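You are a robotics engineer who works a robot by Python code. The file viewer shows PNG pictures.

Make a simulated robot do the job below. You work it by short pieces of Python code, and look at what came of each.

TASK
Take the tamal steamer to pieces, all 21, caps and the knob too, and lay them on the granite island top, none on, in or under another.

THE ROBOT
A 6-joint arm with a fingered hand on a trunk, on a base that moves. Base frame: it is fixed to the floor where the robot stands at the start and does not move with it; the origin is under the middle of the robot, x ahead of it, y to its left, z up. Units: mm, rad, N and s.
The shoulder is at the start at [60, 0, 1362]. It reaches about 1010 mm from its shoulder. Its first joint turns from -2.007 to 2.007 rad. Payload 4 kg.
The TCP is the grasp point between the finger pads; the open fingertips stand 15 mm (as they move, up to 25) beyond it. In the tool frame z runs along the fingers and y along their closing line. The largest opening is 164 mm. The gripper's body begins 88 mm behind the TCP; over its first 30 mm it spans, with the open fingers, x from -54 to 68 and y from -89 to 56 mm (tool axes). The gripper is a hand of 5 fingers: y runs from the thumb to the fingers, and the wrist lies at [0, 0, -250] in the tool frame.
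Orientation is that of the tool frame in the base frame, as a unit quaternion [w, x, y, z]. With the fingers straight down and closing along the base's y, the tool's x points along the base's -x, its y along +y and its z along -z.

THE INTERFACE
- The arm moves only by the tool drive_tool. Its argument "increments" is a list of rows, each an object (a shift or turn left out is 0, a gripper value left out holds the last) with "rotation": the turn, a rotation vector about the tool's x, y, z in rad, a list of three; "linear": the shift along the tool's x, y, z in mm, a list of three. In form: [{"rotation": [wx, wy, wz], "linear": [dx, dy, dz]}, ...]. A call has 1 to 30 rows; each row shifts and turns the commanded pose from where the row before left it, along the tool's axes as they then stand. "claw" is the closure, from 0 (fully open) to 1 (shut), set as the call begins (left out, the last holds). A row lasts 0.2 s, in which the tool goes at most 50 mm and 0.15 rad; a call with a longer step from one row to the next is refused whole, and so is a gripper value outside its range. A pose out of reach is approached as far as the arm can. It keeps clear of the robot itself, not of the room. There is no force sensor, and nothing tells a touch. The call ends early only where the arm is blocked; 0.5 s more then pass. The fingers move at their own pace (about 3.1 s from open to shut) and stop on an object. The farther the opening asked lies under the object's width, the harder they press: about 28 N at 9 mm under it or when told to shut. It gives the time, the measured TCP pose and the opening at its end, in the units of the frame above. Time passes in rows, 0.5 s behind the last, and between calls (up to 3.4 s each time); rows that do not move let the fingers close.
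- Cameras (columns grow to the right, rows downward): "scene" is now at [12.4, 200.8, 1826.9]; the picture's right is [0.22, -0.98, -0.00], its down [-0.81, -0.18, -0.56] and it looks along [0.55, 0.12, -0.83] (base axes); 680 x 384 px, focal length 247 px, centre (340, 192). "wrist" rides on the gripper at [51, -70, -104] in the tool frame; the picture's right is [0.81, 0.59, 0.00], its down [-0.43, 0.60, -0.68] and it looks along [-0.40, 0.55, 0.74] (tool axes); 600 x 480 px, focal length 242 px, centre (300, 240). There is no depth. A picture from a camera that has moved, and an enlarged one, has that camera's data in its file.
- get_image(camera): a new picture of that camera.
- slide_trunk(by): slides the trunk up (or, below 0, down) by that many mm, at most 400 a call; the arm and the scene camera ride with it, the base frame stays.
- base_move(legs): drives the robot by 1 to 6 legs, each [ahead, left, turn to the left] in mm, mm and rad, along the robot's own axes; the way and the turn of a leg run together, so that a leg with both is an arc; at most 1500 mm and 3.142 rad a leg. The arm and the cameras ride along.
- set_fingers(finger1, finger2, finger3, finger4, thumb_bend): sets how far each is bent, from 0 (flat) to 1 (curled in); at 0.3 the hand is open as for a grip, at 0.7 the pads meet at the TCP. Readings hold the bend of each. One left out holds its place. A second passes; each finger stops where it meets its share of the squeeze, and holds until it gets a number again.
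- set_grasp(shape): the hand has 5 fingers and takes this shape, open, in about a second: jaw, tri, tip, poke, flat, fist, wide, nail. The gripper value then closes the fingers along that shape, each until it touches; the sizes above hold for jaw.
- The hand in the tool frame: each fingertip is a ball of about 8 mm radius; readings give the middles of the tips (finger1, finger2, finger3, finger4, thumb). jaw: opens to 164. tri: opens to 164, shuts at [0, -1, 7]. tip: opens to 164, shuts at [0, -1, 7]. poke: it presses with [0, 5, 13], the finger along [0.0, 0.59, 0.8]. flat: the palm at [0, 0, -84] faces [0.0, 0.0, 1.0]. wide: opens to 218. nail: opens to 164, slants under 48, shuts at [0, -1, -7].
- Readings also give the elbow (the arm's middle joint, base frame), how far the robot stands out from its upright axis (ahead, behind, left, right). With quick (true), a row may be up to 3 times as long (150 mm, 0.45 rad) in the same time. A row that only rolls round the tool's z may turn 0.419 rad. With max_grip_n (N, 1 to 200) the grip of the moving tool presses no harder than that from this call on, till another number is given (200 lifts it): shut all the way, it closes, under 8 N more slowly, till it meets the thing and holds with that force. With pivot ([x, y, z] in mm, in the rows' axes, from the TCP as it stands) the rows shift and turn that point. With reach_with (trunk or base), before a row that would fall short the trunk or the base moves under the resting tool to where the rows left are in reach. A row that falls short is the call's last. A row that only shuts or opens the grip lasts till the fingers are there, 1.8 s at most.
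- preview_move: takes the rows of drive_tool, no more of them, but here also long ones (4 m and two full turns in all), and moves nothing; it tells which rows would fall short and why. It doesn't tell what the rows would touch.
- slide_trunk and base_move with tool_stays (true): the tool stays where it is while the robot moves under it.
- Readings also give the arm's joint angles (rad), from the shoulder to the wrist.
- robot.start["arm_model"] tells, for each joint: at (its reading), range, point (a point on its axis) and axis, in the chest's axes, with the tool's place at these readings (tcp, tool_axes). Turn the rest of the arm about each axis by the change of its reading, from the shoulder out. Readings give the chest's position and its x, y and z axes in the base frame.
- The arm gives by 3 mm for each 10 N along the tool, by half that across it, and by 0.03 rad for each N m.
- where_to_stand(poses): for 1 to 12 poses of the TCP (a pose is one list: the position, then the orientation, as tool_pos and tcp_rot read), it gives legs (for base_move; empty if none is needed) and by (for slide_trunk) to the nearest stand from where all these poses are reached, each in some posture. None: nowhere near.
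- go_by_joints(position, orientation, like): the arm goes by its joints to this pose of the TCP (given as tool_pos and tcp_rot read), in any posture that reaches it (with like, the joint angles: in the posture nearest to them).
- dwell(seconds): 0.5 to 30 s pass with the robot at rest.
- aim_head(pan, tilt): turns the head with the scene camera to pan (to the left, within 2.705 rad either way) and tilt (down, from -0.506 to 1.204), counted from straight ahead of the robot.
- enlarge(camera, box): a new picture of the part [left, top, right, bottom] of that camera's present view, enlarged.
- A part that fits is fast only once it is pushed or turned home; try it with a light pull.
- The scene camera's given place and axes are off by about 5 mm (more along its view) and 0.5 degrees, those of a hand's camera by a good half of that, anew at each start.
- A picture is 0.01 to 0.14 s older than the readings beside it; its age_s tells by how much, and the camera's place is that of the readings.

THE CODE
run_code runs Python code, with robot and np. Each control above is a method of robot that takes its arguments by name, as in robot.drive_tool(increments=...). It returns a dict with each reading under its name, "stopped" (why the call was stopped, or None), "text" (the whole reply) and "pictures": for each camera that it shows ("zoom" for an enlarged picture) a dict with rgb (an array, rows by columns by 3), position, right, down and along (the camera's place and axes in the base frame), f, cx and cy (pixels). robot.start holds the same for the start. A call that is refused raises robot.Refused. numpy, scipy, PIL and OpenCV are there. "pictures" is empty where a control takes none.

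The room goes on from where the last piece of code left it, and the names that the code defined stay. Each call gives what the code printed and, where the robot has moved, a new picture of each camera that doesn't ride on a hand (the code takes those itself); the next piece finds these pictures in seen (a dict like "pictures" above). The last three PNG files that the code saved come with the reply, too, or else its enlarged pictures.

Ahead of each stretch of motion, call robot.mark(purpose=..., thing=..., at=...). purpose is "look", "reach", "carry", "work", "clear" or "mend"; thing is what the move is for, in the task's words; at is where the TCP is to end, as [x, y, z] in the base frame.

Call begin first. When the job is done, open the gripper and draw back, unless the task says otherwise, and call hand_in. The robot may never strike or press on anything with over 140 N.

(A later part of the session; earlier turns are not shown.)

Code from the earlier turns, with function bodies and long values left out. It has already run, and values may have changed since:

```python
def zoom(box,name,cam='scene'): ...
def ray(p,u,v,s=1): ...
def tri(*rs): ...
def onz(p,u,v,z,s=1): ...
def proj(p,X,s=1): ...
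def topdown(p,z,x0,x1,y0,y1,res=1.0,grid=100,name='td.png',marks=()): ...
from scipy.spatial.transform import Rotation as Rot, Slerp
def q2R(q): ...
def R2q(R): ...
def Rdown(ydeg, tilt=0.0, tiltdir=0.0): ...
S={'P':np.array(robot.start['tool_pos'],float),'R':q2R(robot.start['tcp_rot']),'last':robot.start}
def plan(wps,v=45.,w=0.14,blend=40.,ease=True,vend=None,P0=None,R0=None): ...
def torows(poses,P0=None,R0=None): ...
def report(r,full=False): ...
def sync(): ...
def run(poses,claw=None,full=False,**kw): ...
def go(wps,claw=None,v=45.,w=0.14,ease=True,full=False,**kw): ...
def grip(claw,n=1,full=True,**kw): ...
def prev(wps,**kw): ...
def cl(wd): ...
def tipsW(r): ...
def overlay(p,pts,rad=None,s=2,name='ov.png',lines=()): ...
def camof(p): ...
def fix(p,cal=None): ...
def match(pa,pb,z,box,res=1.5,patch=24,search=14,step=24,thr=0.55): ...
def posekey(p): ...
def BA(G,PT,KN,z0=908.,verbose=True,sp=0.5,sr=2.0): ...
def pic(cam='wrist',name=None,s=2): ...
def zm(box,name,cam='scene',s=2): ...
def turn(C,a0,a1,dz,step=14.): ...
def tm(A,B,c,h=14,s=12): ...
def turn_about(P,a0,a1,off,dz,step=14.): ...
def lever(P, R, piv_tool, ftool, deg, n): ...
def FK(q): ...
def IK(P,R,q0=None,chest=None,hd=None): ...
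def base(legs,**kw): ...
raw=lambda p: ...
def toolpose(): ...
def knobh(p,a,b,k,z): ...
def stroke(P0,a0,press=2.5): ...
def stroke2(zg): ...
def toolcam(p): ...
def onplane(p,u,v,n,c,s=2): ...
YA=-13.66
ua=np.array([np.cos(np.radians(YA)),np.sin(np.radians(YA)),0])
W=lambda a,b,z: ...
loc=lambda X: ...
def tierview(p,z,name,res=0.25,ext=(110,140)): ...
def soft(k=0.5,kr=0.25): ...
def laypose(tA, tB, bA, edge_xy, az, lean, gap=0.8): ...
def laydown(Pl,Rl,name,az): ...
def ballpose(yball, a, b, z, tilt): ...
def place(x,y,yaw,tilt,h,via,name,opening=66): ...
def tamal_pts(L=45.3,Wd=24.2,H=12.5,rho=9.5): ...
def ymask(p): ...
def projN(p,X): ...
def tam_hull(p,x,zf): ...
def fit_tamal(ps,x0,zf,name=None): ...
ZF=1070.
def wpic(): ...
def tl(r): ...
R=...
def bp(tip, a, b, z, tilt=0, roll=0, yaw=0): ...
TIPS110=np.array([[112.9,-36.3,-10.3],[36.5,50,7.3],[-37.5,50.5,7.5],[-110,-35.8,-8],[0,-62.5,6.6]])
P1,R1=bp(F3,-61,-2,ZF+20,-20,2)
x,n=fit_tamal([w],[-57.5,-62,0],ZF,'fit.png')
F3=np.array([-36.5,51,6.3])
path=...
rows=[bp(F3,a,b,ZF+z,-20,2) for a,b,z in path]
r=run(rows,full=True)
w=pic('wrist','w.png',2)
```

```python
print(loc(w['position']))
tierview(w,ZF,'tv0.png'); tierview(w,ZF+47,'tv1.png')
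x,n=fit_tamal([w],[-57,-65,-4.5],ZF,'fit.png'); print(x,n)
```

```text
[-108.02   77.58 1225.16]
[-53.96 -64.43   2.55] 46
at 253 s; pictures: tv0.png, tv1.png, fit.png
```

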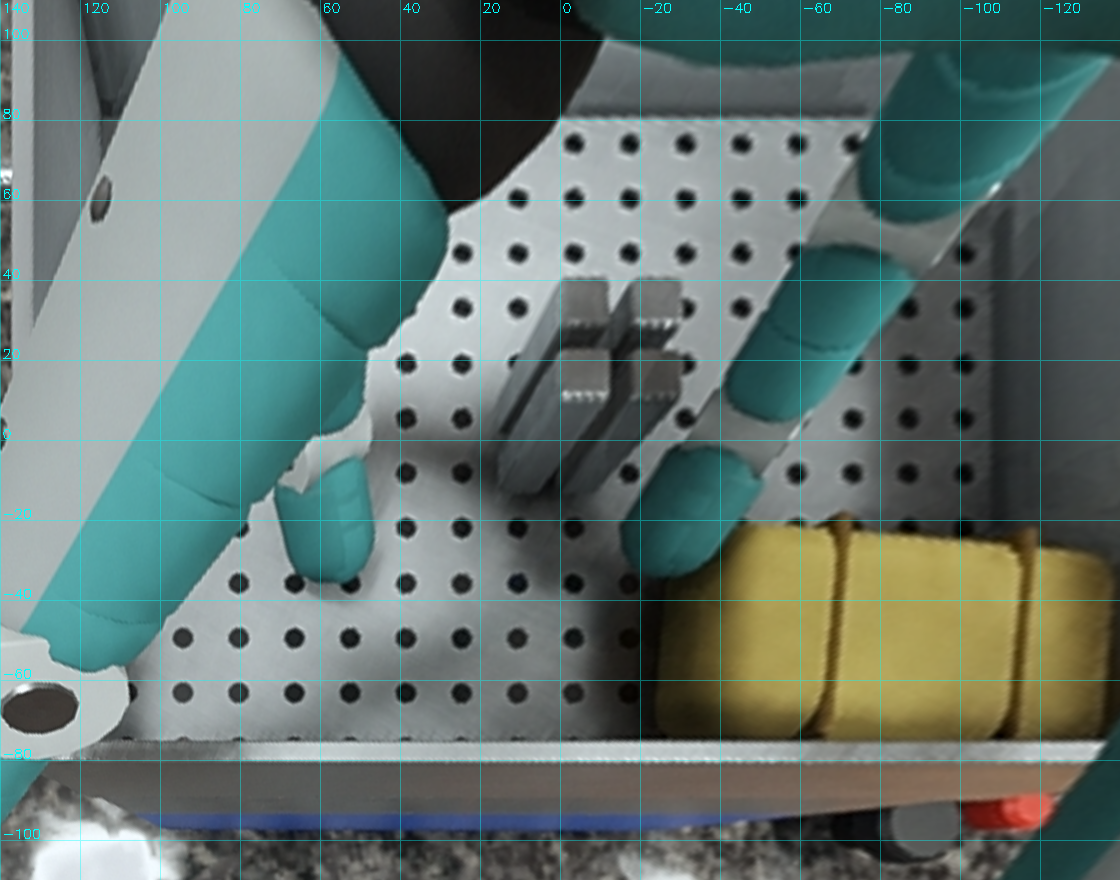

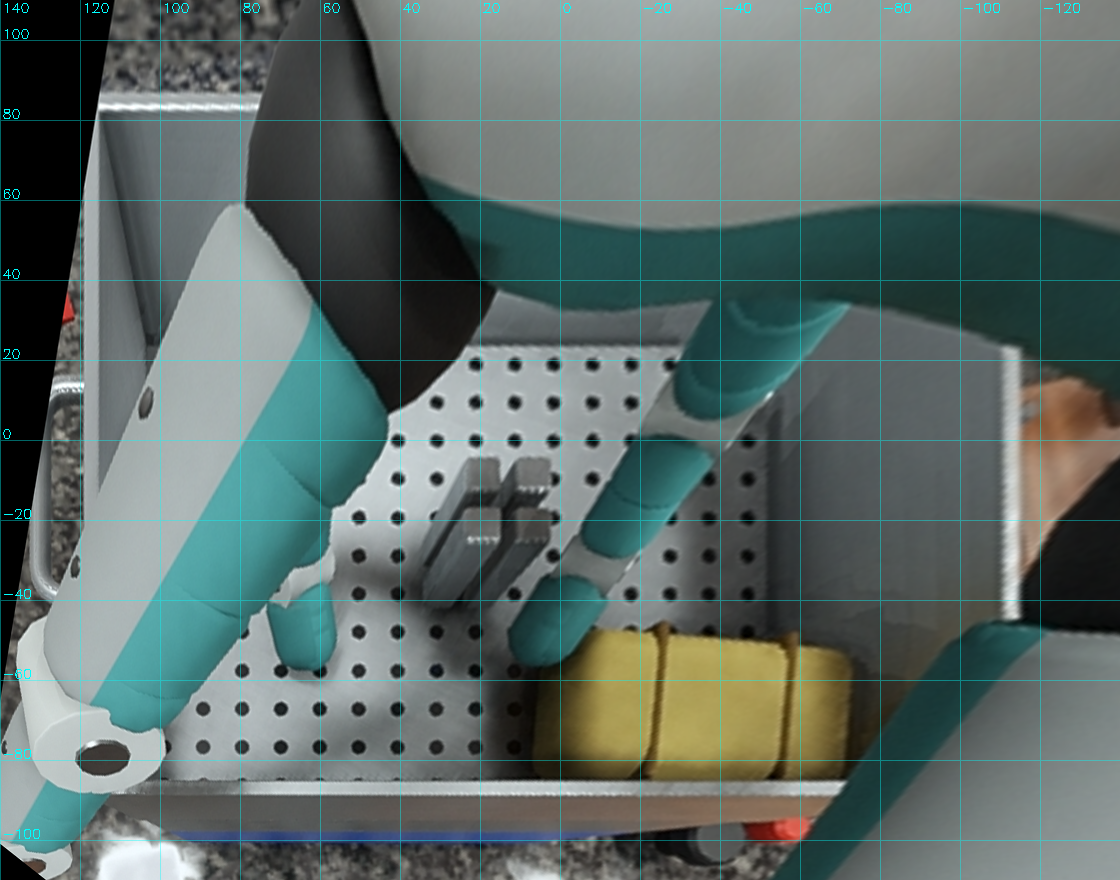

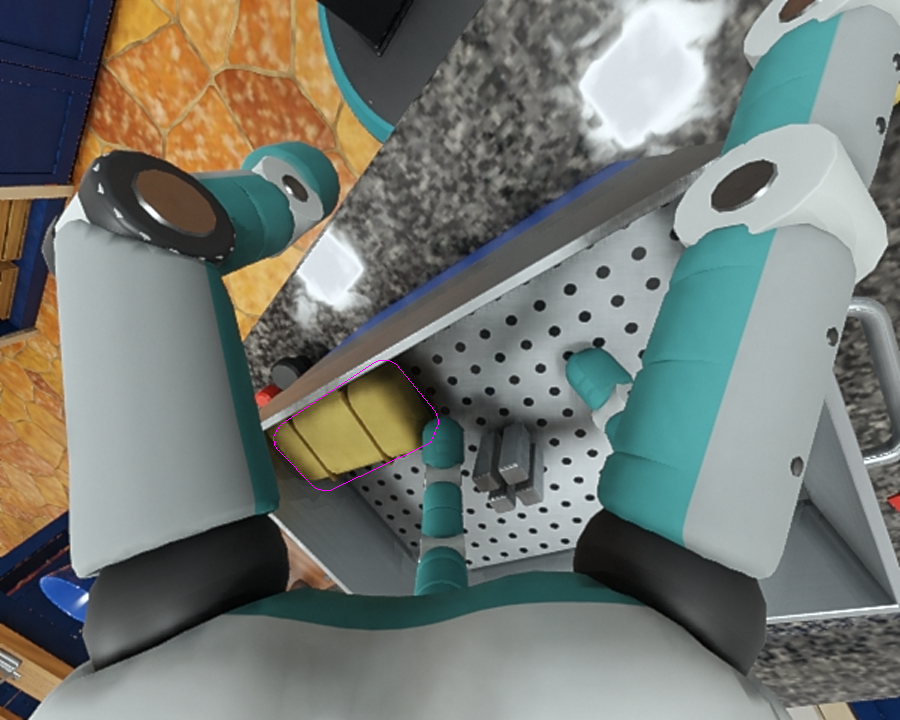

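```python
robot.mark(purpose='mend',thing='tamal (upper tier, near right)',at=bp(F3,-30,-17,ZF+17,-20,2)[0].tolist())
path=[(-39,-10,17),(-49,-8.5,17),(-54,-11,17),(-54,-15.5,17),(-52,-18,17),(-47,-18.3,17),(-42,-17.8,17)]
rows=[bp(F3,a,b,ZF+z,-20,2) for a,b,z in path]
r=run(rows,full=True); print(tl(r)); w=pic('wrist','w.png',2); tierview(w,ZF+22,'tv.png')
```

```text
t 254.5 pos [ 561.8  -30.3 1109.2] err [-0.02  0.43  0.12] rerr [0.002, -0.001, 0.007] w 110.3 stop None
 q [0.319, 0.478, 0.0, 2.065, -0.073, 0.944, -0.028] tips [[112.6, -36.4, -11.2], [36.4, 50.4, 7.6], [-34.7, 49.5, 6.4], [-111.9, -36.7, -11.0], [-0.6, -63.2, 7.1]] bend [0.0, 0.43, 0.44, 0.0, 0.43] base [148.1, 99.8, -0.001] trunk [-890.0, 100.0]
[[-43.3, 55.8, 1083.7], [-43.3, -15.2, 1087.4], [-149.7, 19.4, 1124.1]]
at 254 s; pictures: scene, w.png, tv.png
```

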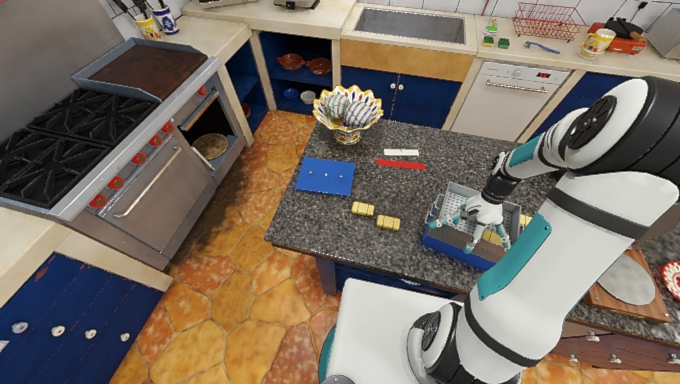

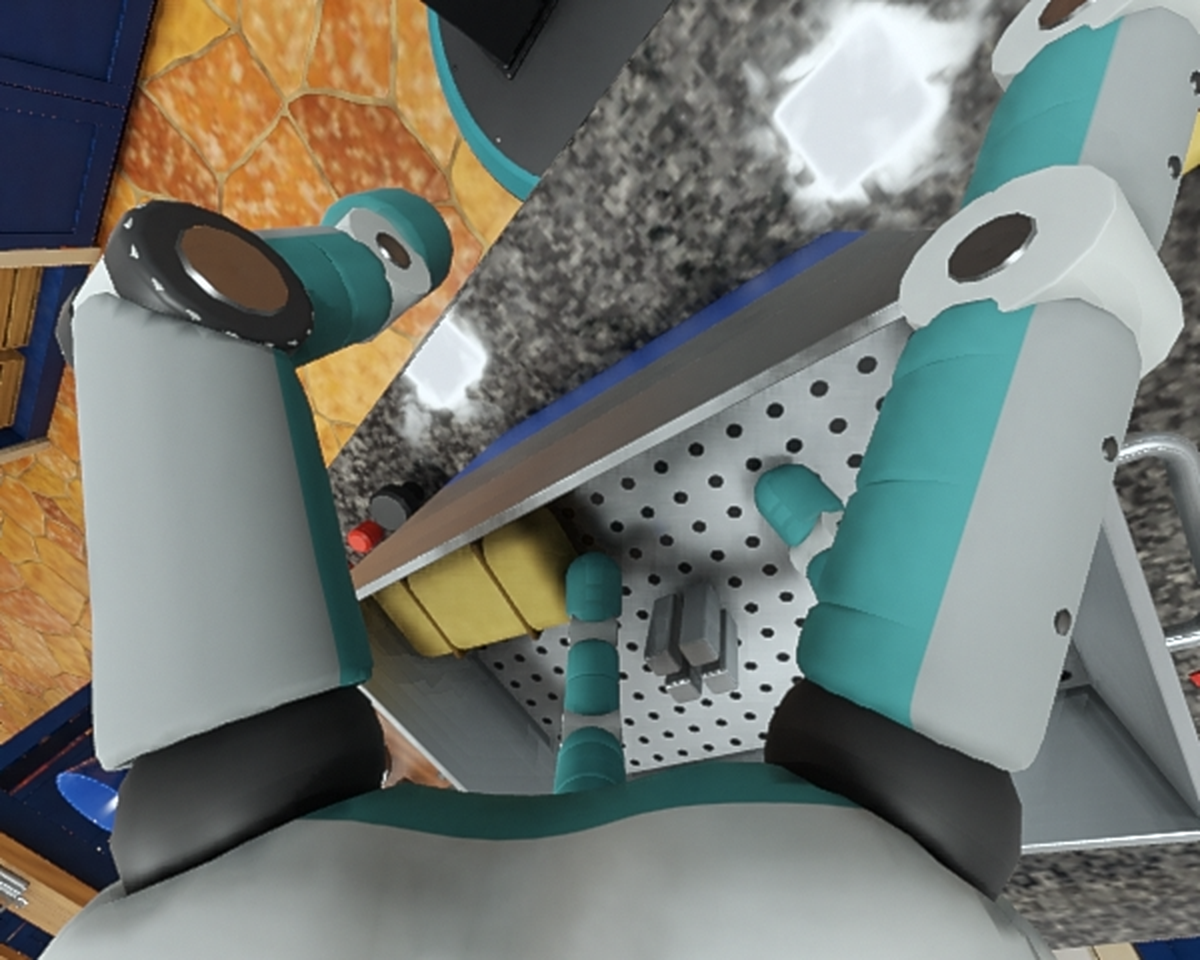

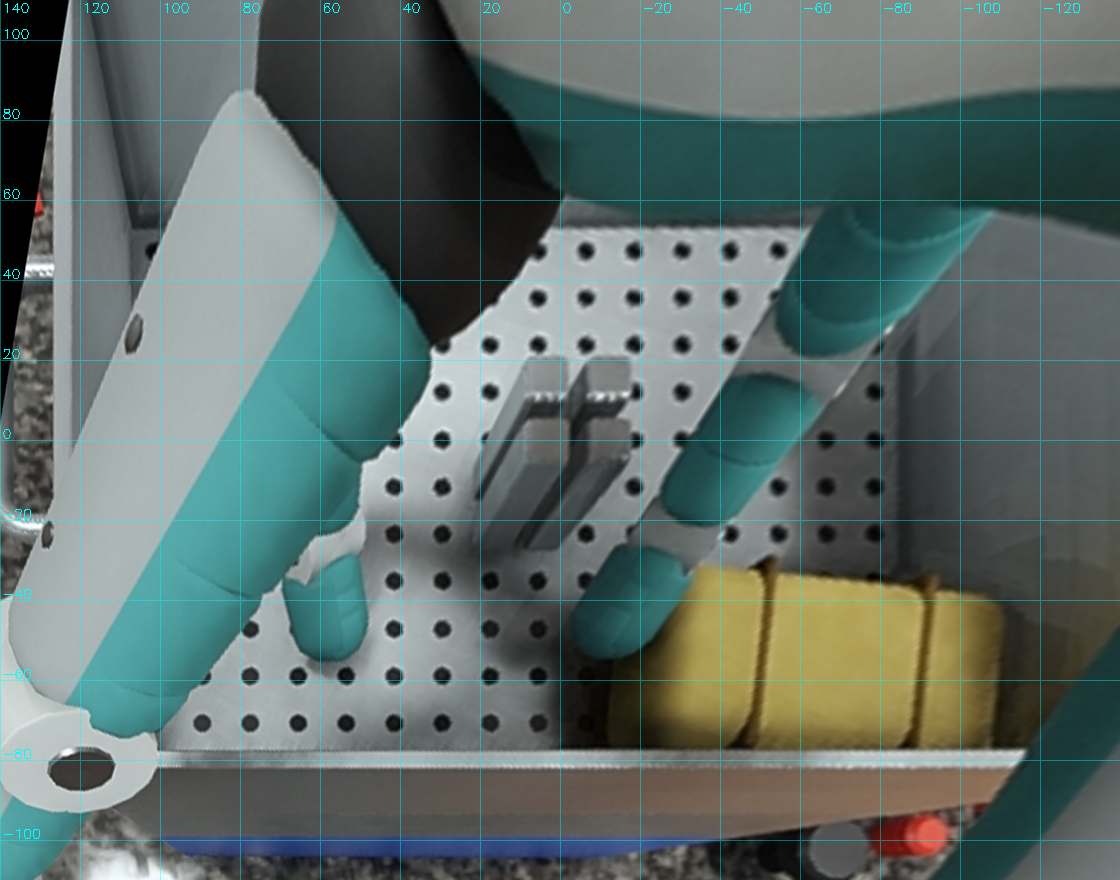

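```python
path=[(-42,-20,16.5),(-40,-21.2,16.7),(-36,-21.2,17.2),(-32,-21,17.7)]
rows=[bp(F3,a,b,ZF+z,-20,2) for a,b,z in path]
r=run(rows,full=True); print(tl(r)); w=pic('wrist','w.png',2); tierview(w,ZF+22,'tv.png')
```

```text
t 255.8 pos [ 571.   -32.2 1110.7] err [0.22 4.   0.92] rerr [0.005, -0.003, 0.013] w 111.4 stop None
 q [0.323, 0.496, 0.0, 2.032, -0.073, 0.962, -0.038] tips [[112.6, -36.4, -11.2], [36.4, 50.4, 7.6], [-37.0, 51.7, 6.5], [-111.9, -36.7, -11.0], [-0.6, -63.2, 7.1]] bend [0.0, 0.43, 0.43, 0.0, 0.43] base [148.2, 99.8, -0.001] trunk [-890.0, 100.0]
[[-34.2, 56.5, 1085.3], [-31.6, -16.8, 1088.1], [-140.3, 19.2, 1125.5]]
at 256 s; pictures: scene, w.png, tv.png
```

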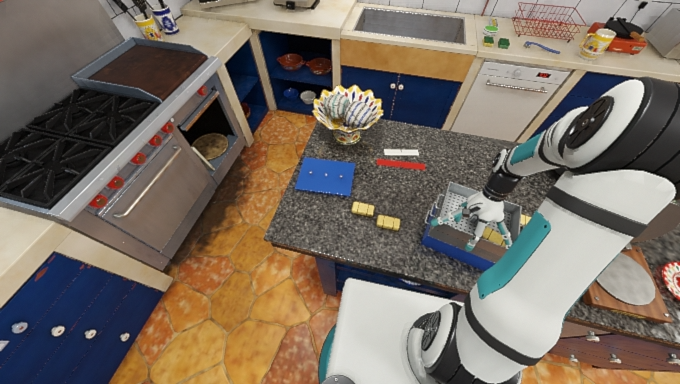

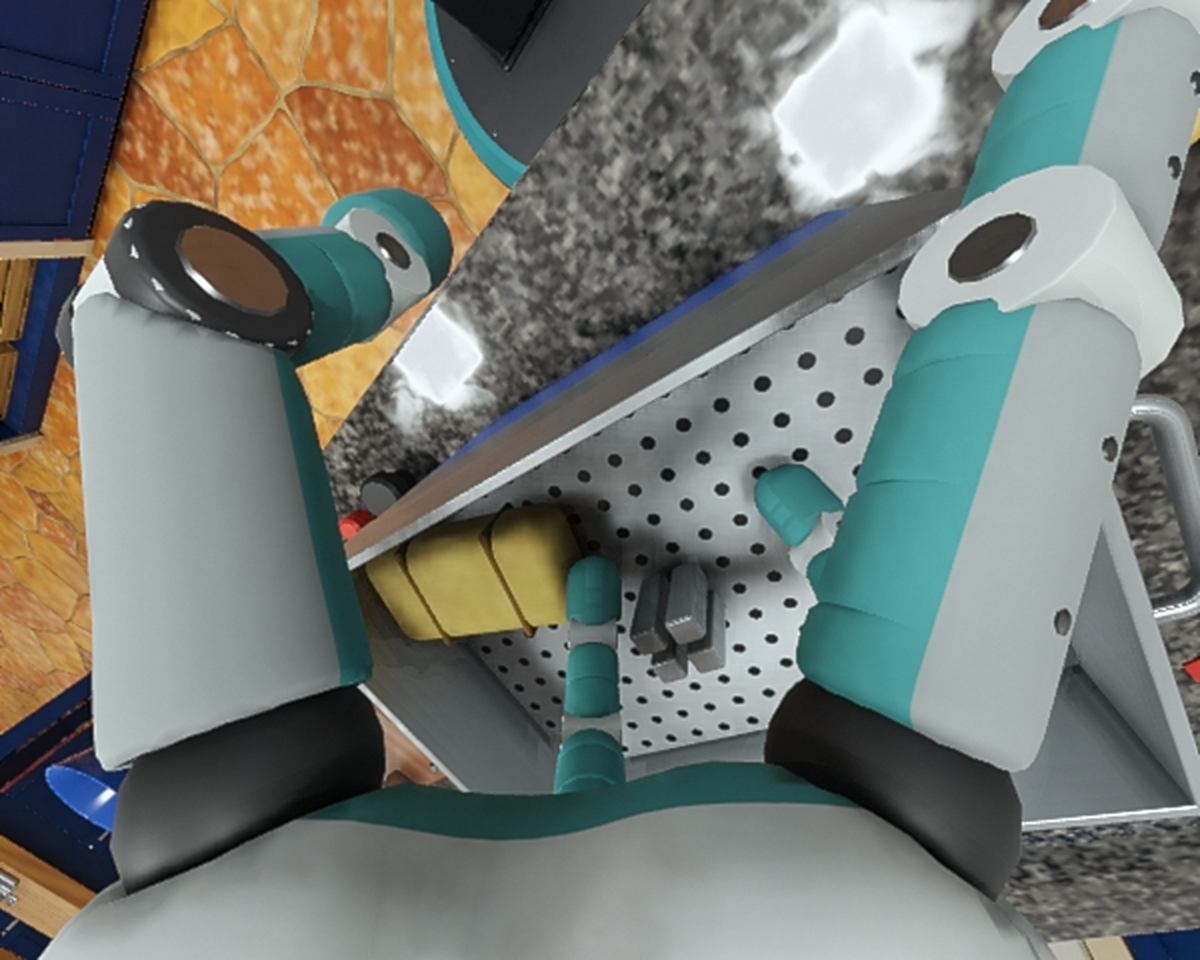

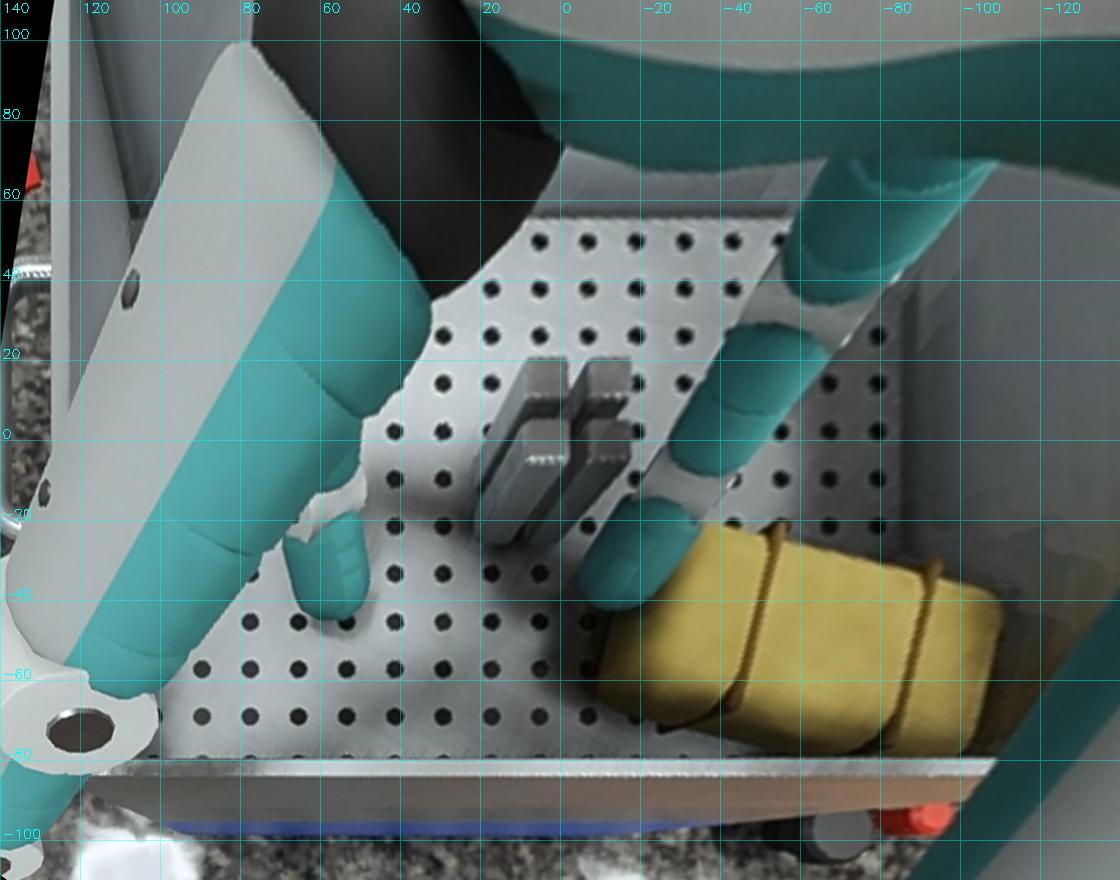

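```python
TH=np.array([0,-58,6.6])
soft(0.8,0.5)
P2,R2=bp(TH,-75,-47,ZF+41,-9,0)
robot.mark(purpose='reach',thing='tamal (upper tier, near right)',at=P2.tolist())
a1=bp(F3,-34,-11,ZF+20,-20,2); a2=bp(F3,-32,-11,ZF+42,-19,2); a3=bp(TH,-72,-46,ZF+64,-10,0)
r=go([(a1[0],a1[1],8),(a2[0],a2[1],20),(a3[0],a3[1],35),(P2,R2,14)],claw=cl(100),full=True)
print(tl(r)); w=pic('wrist','w.png',2); tierview(w,ZF+22,'tv.png')
x,n=fit_tamal([w],[-51,-66,-14],ZF,'fit.png'); print(x,n)
```

```text
t 257.8 pos [ 614.2 -117.6 1108. ] err [-0.99 -5.47 -0.45] rerr [-0.005, -0.002, -0.007] w 99.9 stop None
 q [0.475, 0.527, 0.0, 1.937, -0.052, 0.827, -0.188] tips [[112.6, -36.4, -11.2], [34.2, 47.2, 7.5], [-34.1, 46.8, 7.4], [-111.0, -36.0, -9.5], [-0.1, -57.5, 6.8]] bend [0.0, 0.46, 0.46, 0.0, 0.46] base [148.1, 99.8, -0.001] trunk [-890.0, 100.0]
[[29.4, -18.8, 1093.2], [28.5, -87.0, 1093.7], [-74.2, -52.2, 1110.1]]
[-49.86 -68.68 -12.95] 153
at 258 s; pictures: scene, w.png, tv.png, fit.png
```

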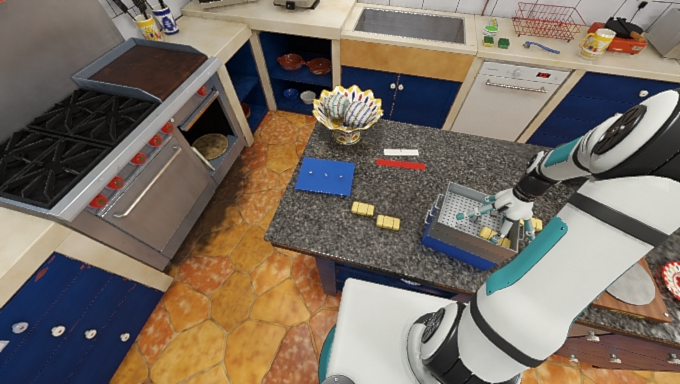

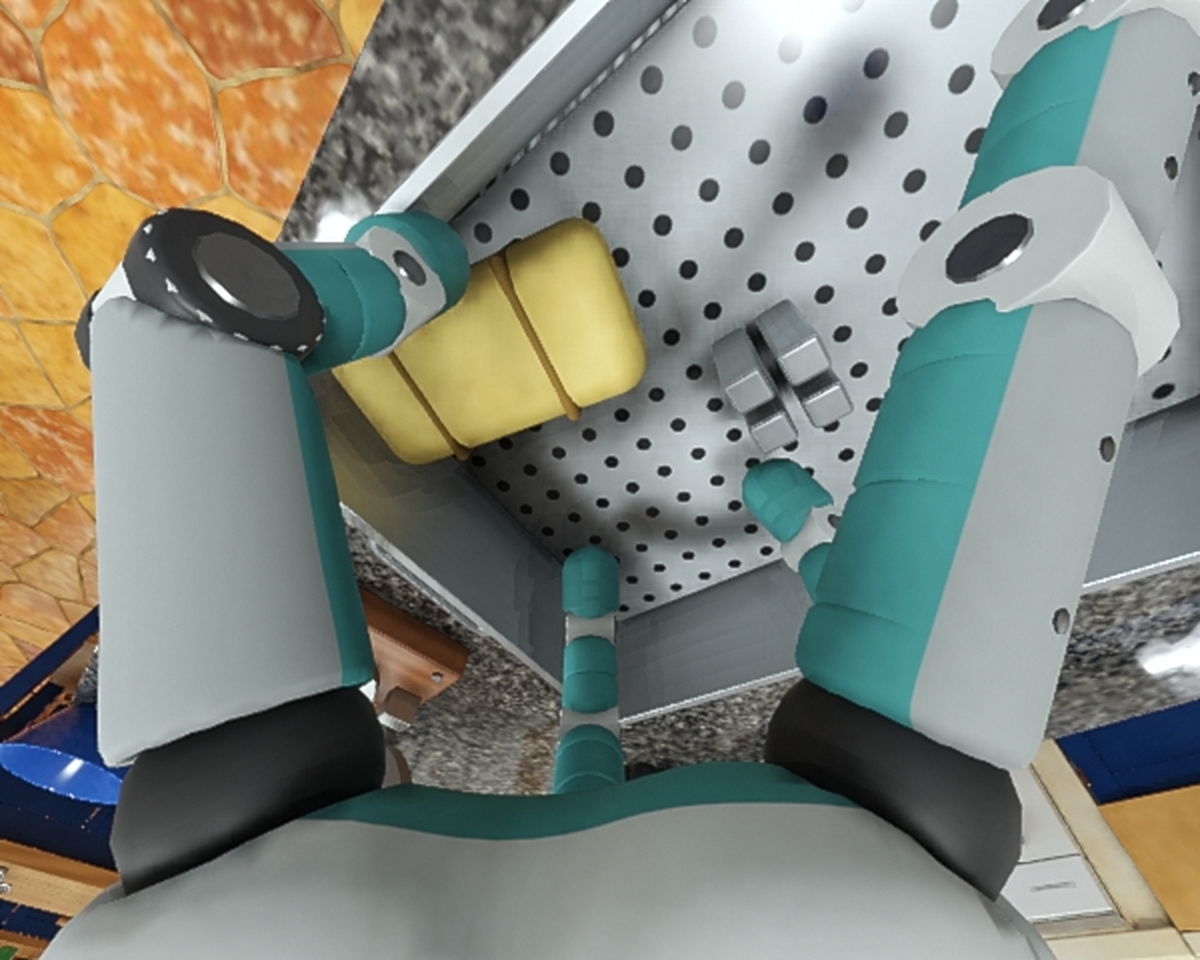

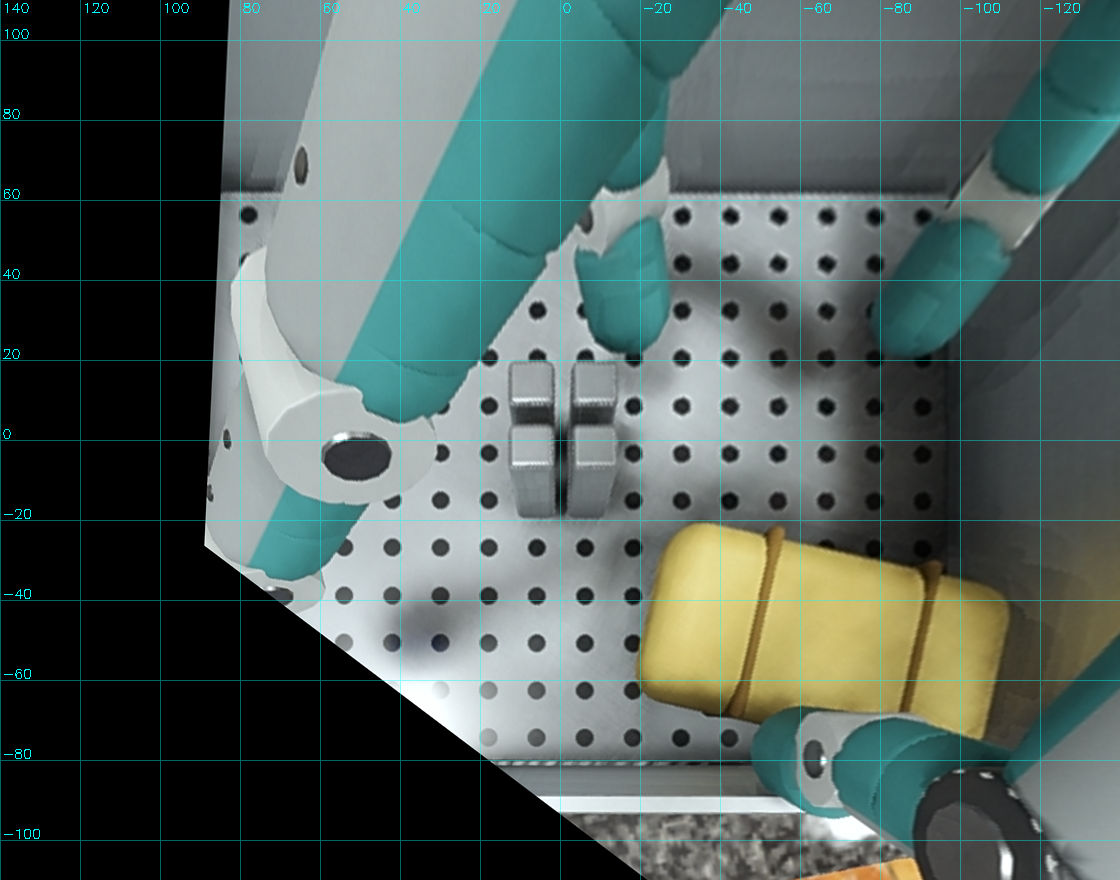

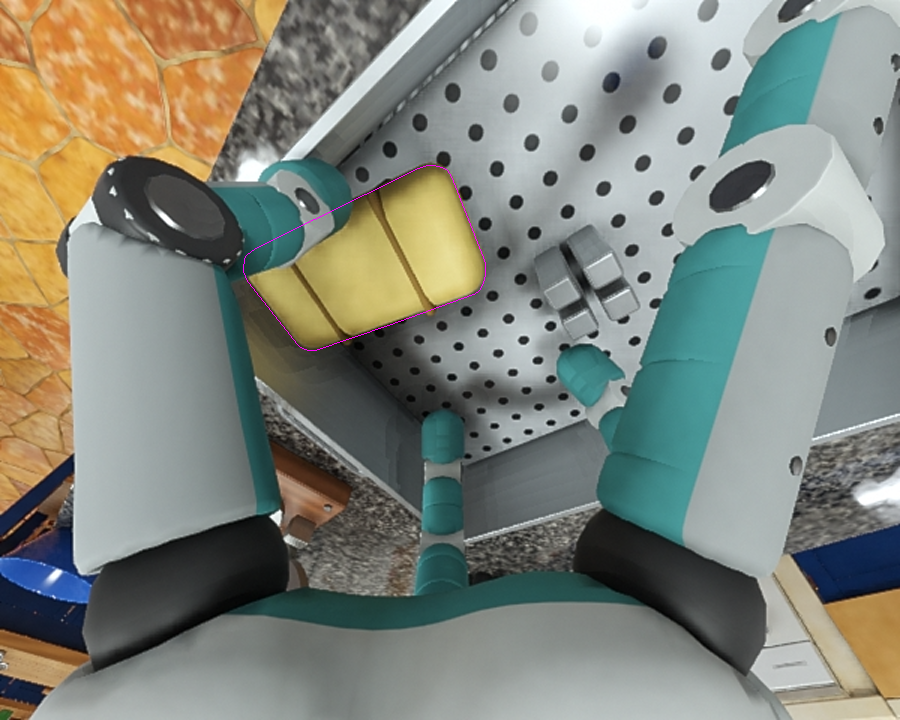

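```python
soft(0.9,0.7)
robot.mark(purpose='work',thing='tamal (upper tier, near right)',at=W(-19,-65,ZF+24).tolist())
r=run([bp(TH,a,b,ZF+z,-9,0) for a,b,z in [(-76,-51,36),(-76.5,-50,31),(-75,-50,28.5),(-71.5,-50,26),(-67,-50,24)]]); print(tl(r))
w=pic('wrist','w.png',2); tierview(w,ZF+22,'tv.png')
x,n=fit_tamal([w],[-42,-66,-19],ZF,'fit.png'); print(x,n)
```

```text
t 259.3 pos [ 621.5 -114.9 1094.2] err [-0.76  2.04  2.75] rerr [0.007, 0.012, -0.002] w 103.0 stop None
[[35.4, -14.1, 1078.9], [34.9, -82.3, 1078.9], [-72.4, -48.3, 1098.8]]
[-47.88 -68.   -13.54] 136
at 259 s; pictures: scene, w.png, tv.png, fit.png
```

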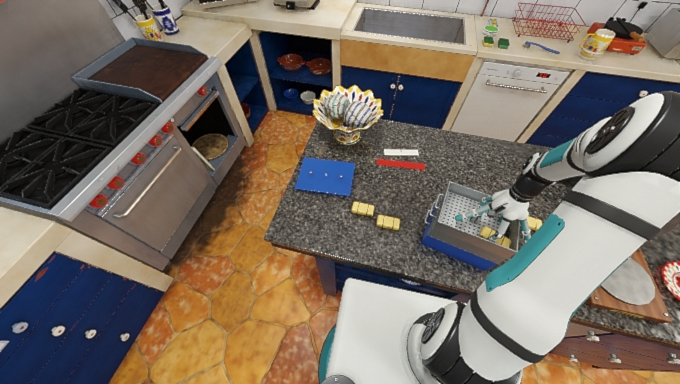

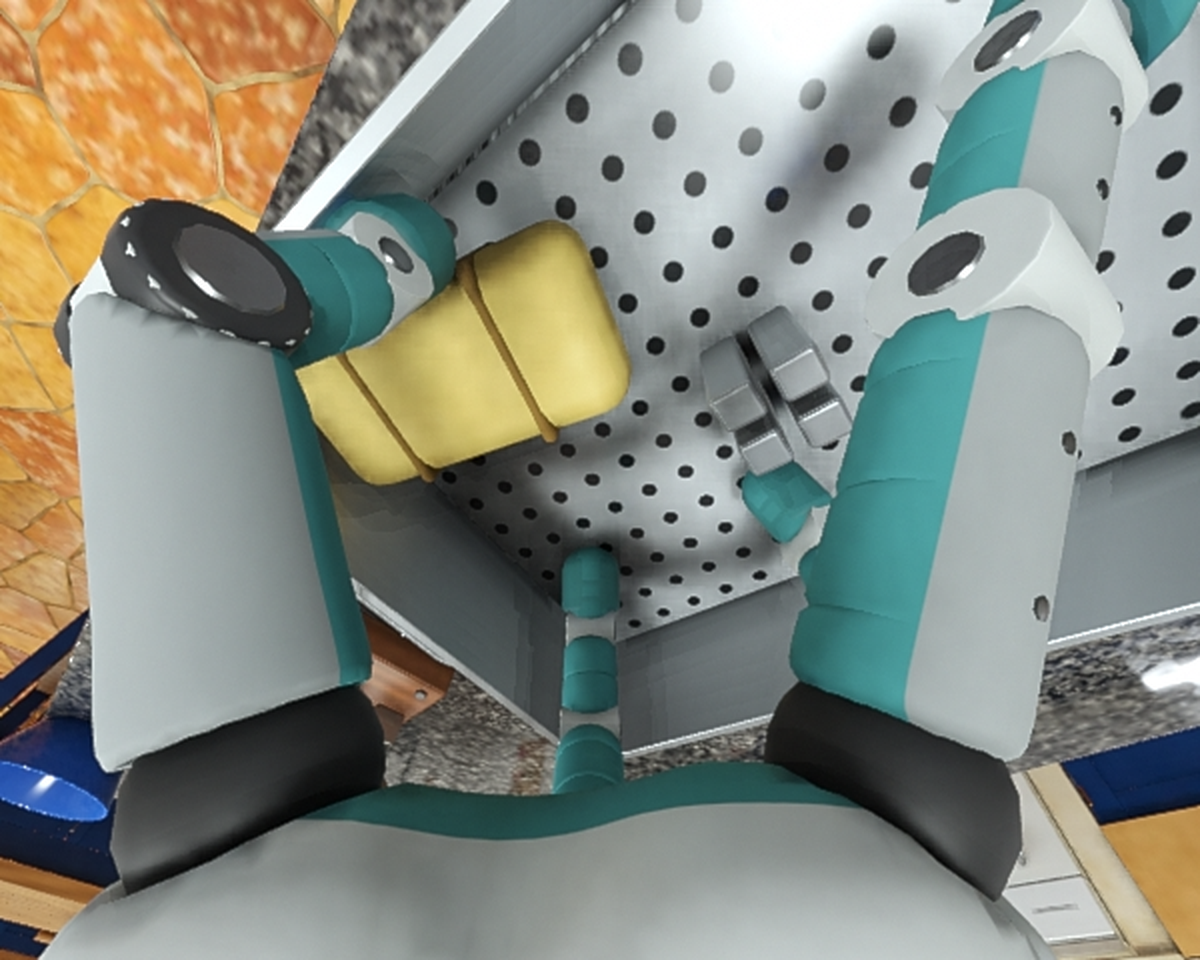

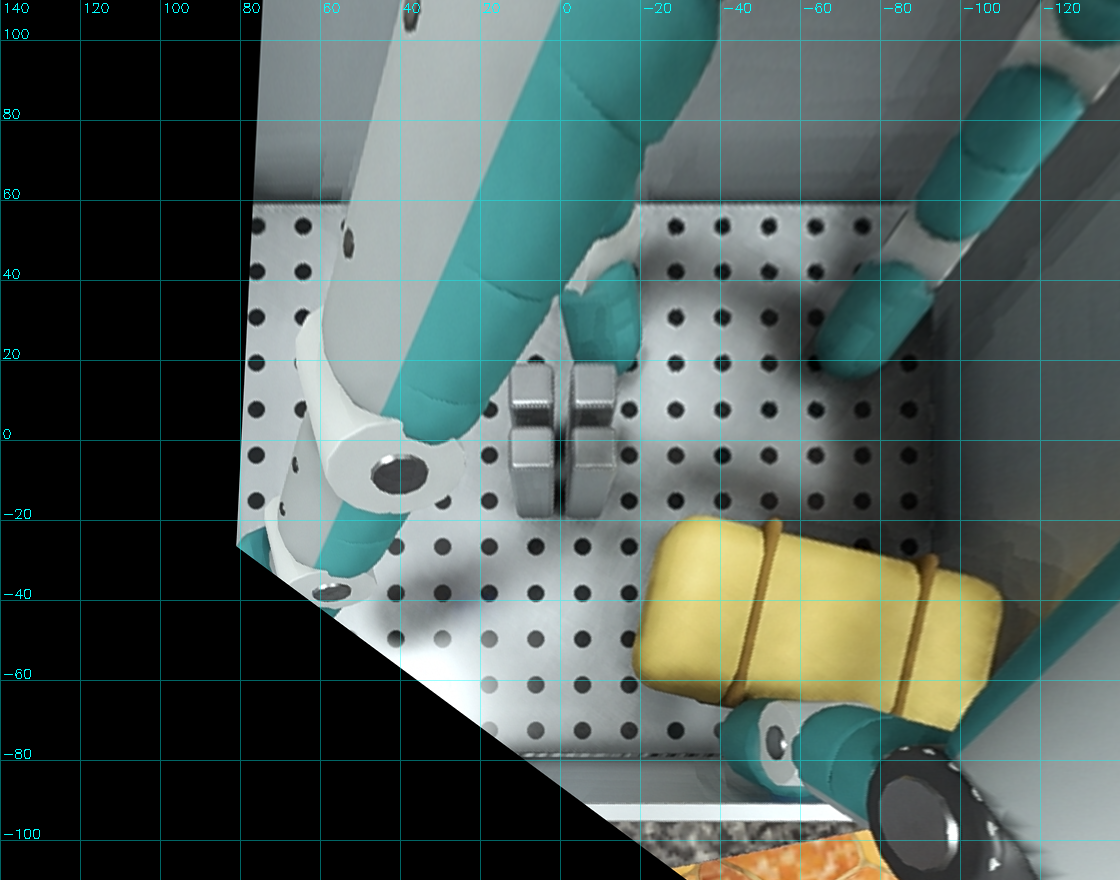

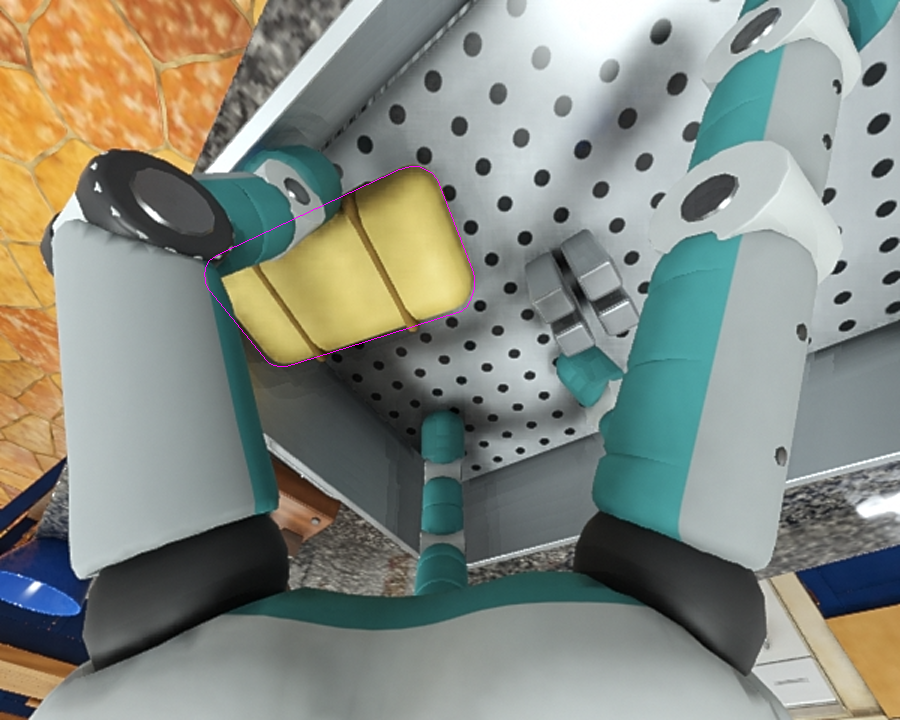

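```python
r=run([bp(TH,a,b,ZF+z,t,0) for a,b,z,t in [(-67.5,-50,27.5,-9),(-66,-50.5,29,-8.5),(-63,-51,29,-8),(-60,-51,29,-7)]],full=True); print(tl(r))
w=pic('wrist','w.png',2); tierview(w,ZF+22,'tv.png')
x,n=fit_tamal([w],[-40,-66,-19],ZF,'fit.png'); print(x,n)
```

```text
t 260.6 pos [ 629.1 -118.3 1099. ] err [0.23 1.27 0.52] rerr [0.005, 0.01, 0.001] w 98.9 stop None
 q [0.469, 0.564, 0.0, 1.906, -0.038, 0.801, -0.204] tips [[109.3, -34.7, -6.6], [34.2, 47.2, 7.5], [-34.1, 46.8, 7.4], [-112.0, -36.4, -10.2], [0.1, -56.5, 6.6]] bend [0.08, 0.46, 0.46, 0.0, 0.46] base [148.2, 99.8, -0.001] trunk [-890.0, 100.0]
[[44.0, -15.4, 1085.4], [43.7, -83.7, 1085.4], [-58.6, -49.7, 1099.9]]
[-37.84 -65.82 -19.22] 140
at 261 s; pictures: scene, w.png, tv.png, fit.png
```

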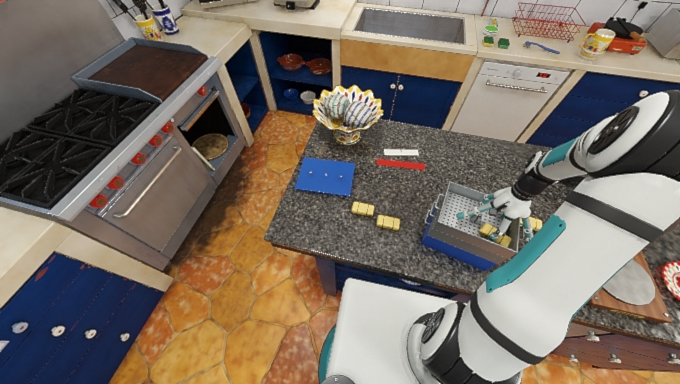

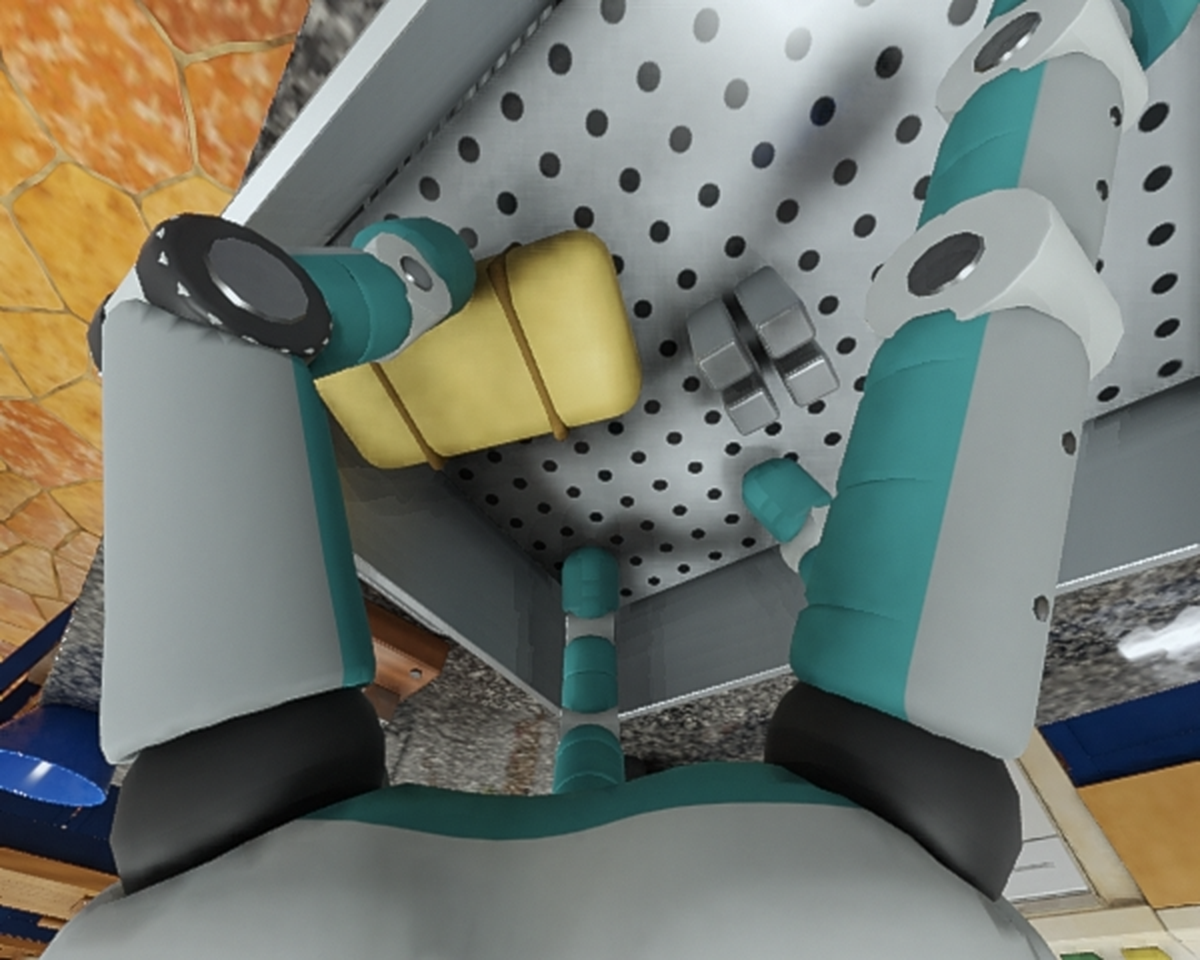

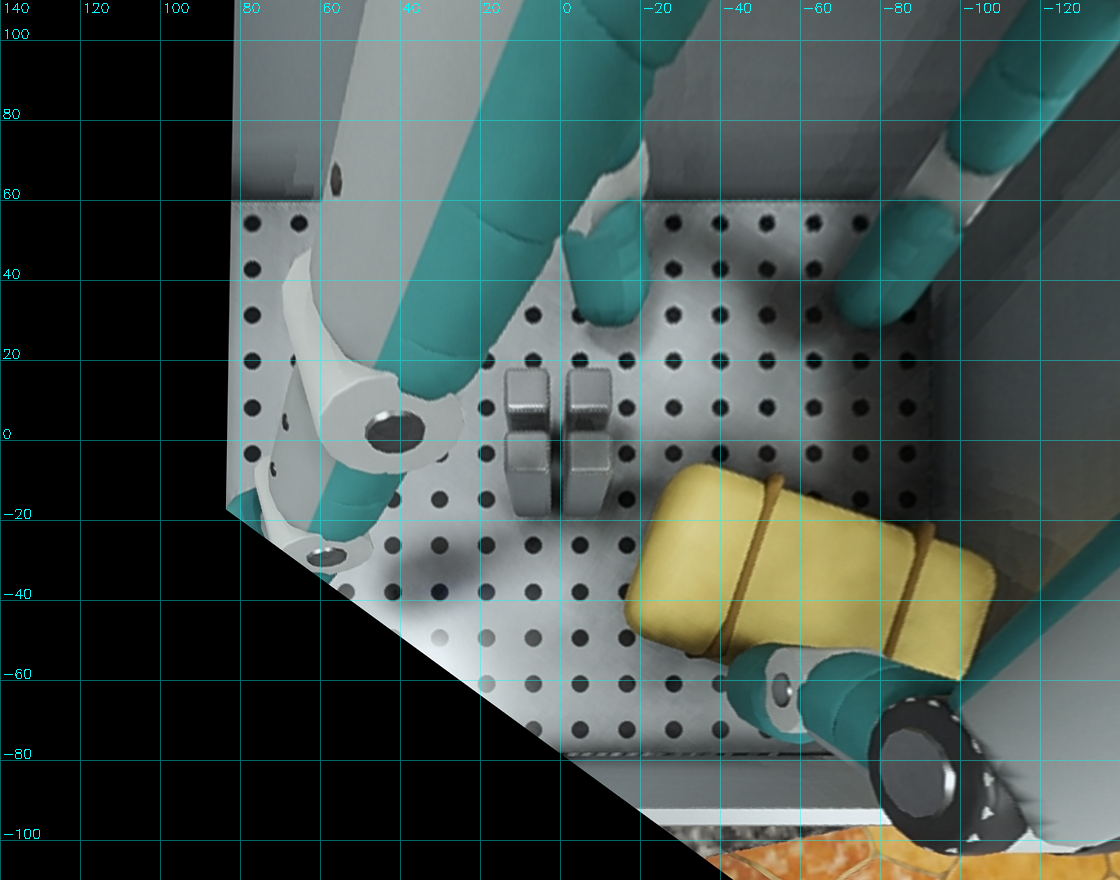

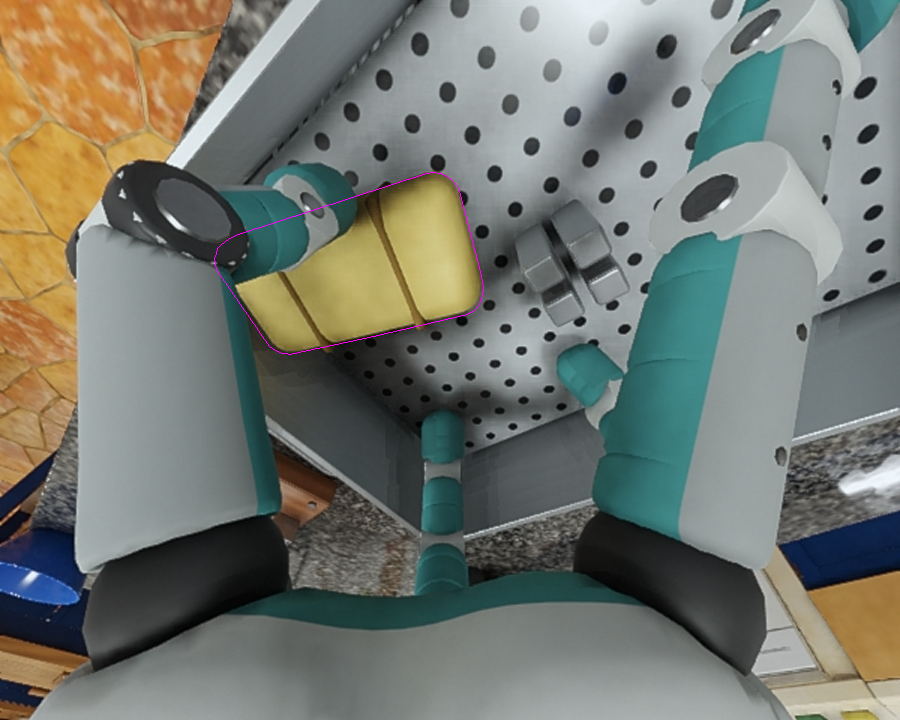

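```python
r=run([bp(TH,a,b,ZF+z,t,0) for a,b,z,t in [(-66,-53,30.5,-7.5),(-71,-56.5,29,-7.5),(-71.5,-57.5,25,-7.3),(-71,-57.5,22.5,-6.5)]]); print(tl(r))
if tl(r)[2][2]<ZF+25:
    P0=loc(S['P'])
    rows=[(W(P0[0]+(-19-P0[0])*s,P0[1]+(-62-P0[1])*s,P0[2]+(ZF+24-P0[2])*u),Rdown(YA-8*s,-6.5+3.5*t,YA-8*s)) for s,u,t in [(0.15,.4,.3),(.45,.8,.6),(.8,1,.9),(1,1,1)]]
    r=run(rows,claw=cl(62),full=True); print(tl(r))
w=pic('wrist','w.png',2); tierview(w,ZF+22,'tv.png')
```

```text
t 261.7 pos [ 617.1 -122.9 1092.7] err [0.45 0.39 0.21] rerr [-0.0, 0.005, 0.003] w 99.7 stop None
[[33.6, -22.7, 1079.6], [33.4, -91.0, 1079.9], [-70.9, -58.1, 1092.2]]
t 263.0 pos [ 610.9 -124.6 1093.2] err [ 1.5   1.56 -0.8 ] rerr [0.002, 0.005, -0.001] w 64.1 stop None
 q [0.511, 0.508, 0.0, 2.014, -0.01, 0.677, -0.122] tips [[104.4, -33.7, -4.2], [21.6, 29.9, 5.3], [-20.5, 28.1, 4.3], [-101.6, -34.7, -2.1], [-0.5, -33.5, 3.8]] bend [0.13, 0.57, 0.58, 0.14, 0.55] base [148.1, 99.8, -0.001] trunk [-890.0, 100.0]
[[14.4, -42.9, 1086.2], [6.8, -84.3, 1087.3], [-51.3, -55.9, 1091.3]]
at 263 s; pictures: scene, w.png, tv.png
```

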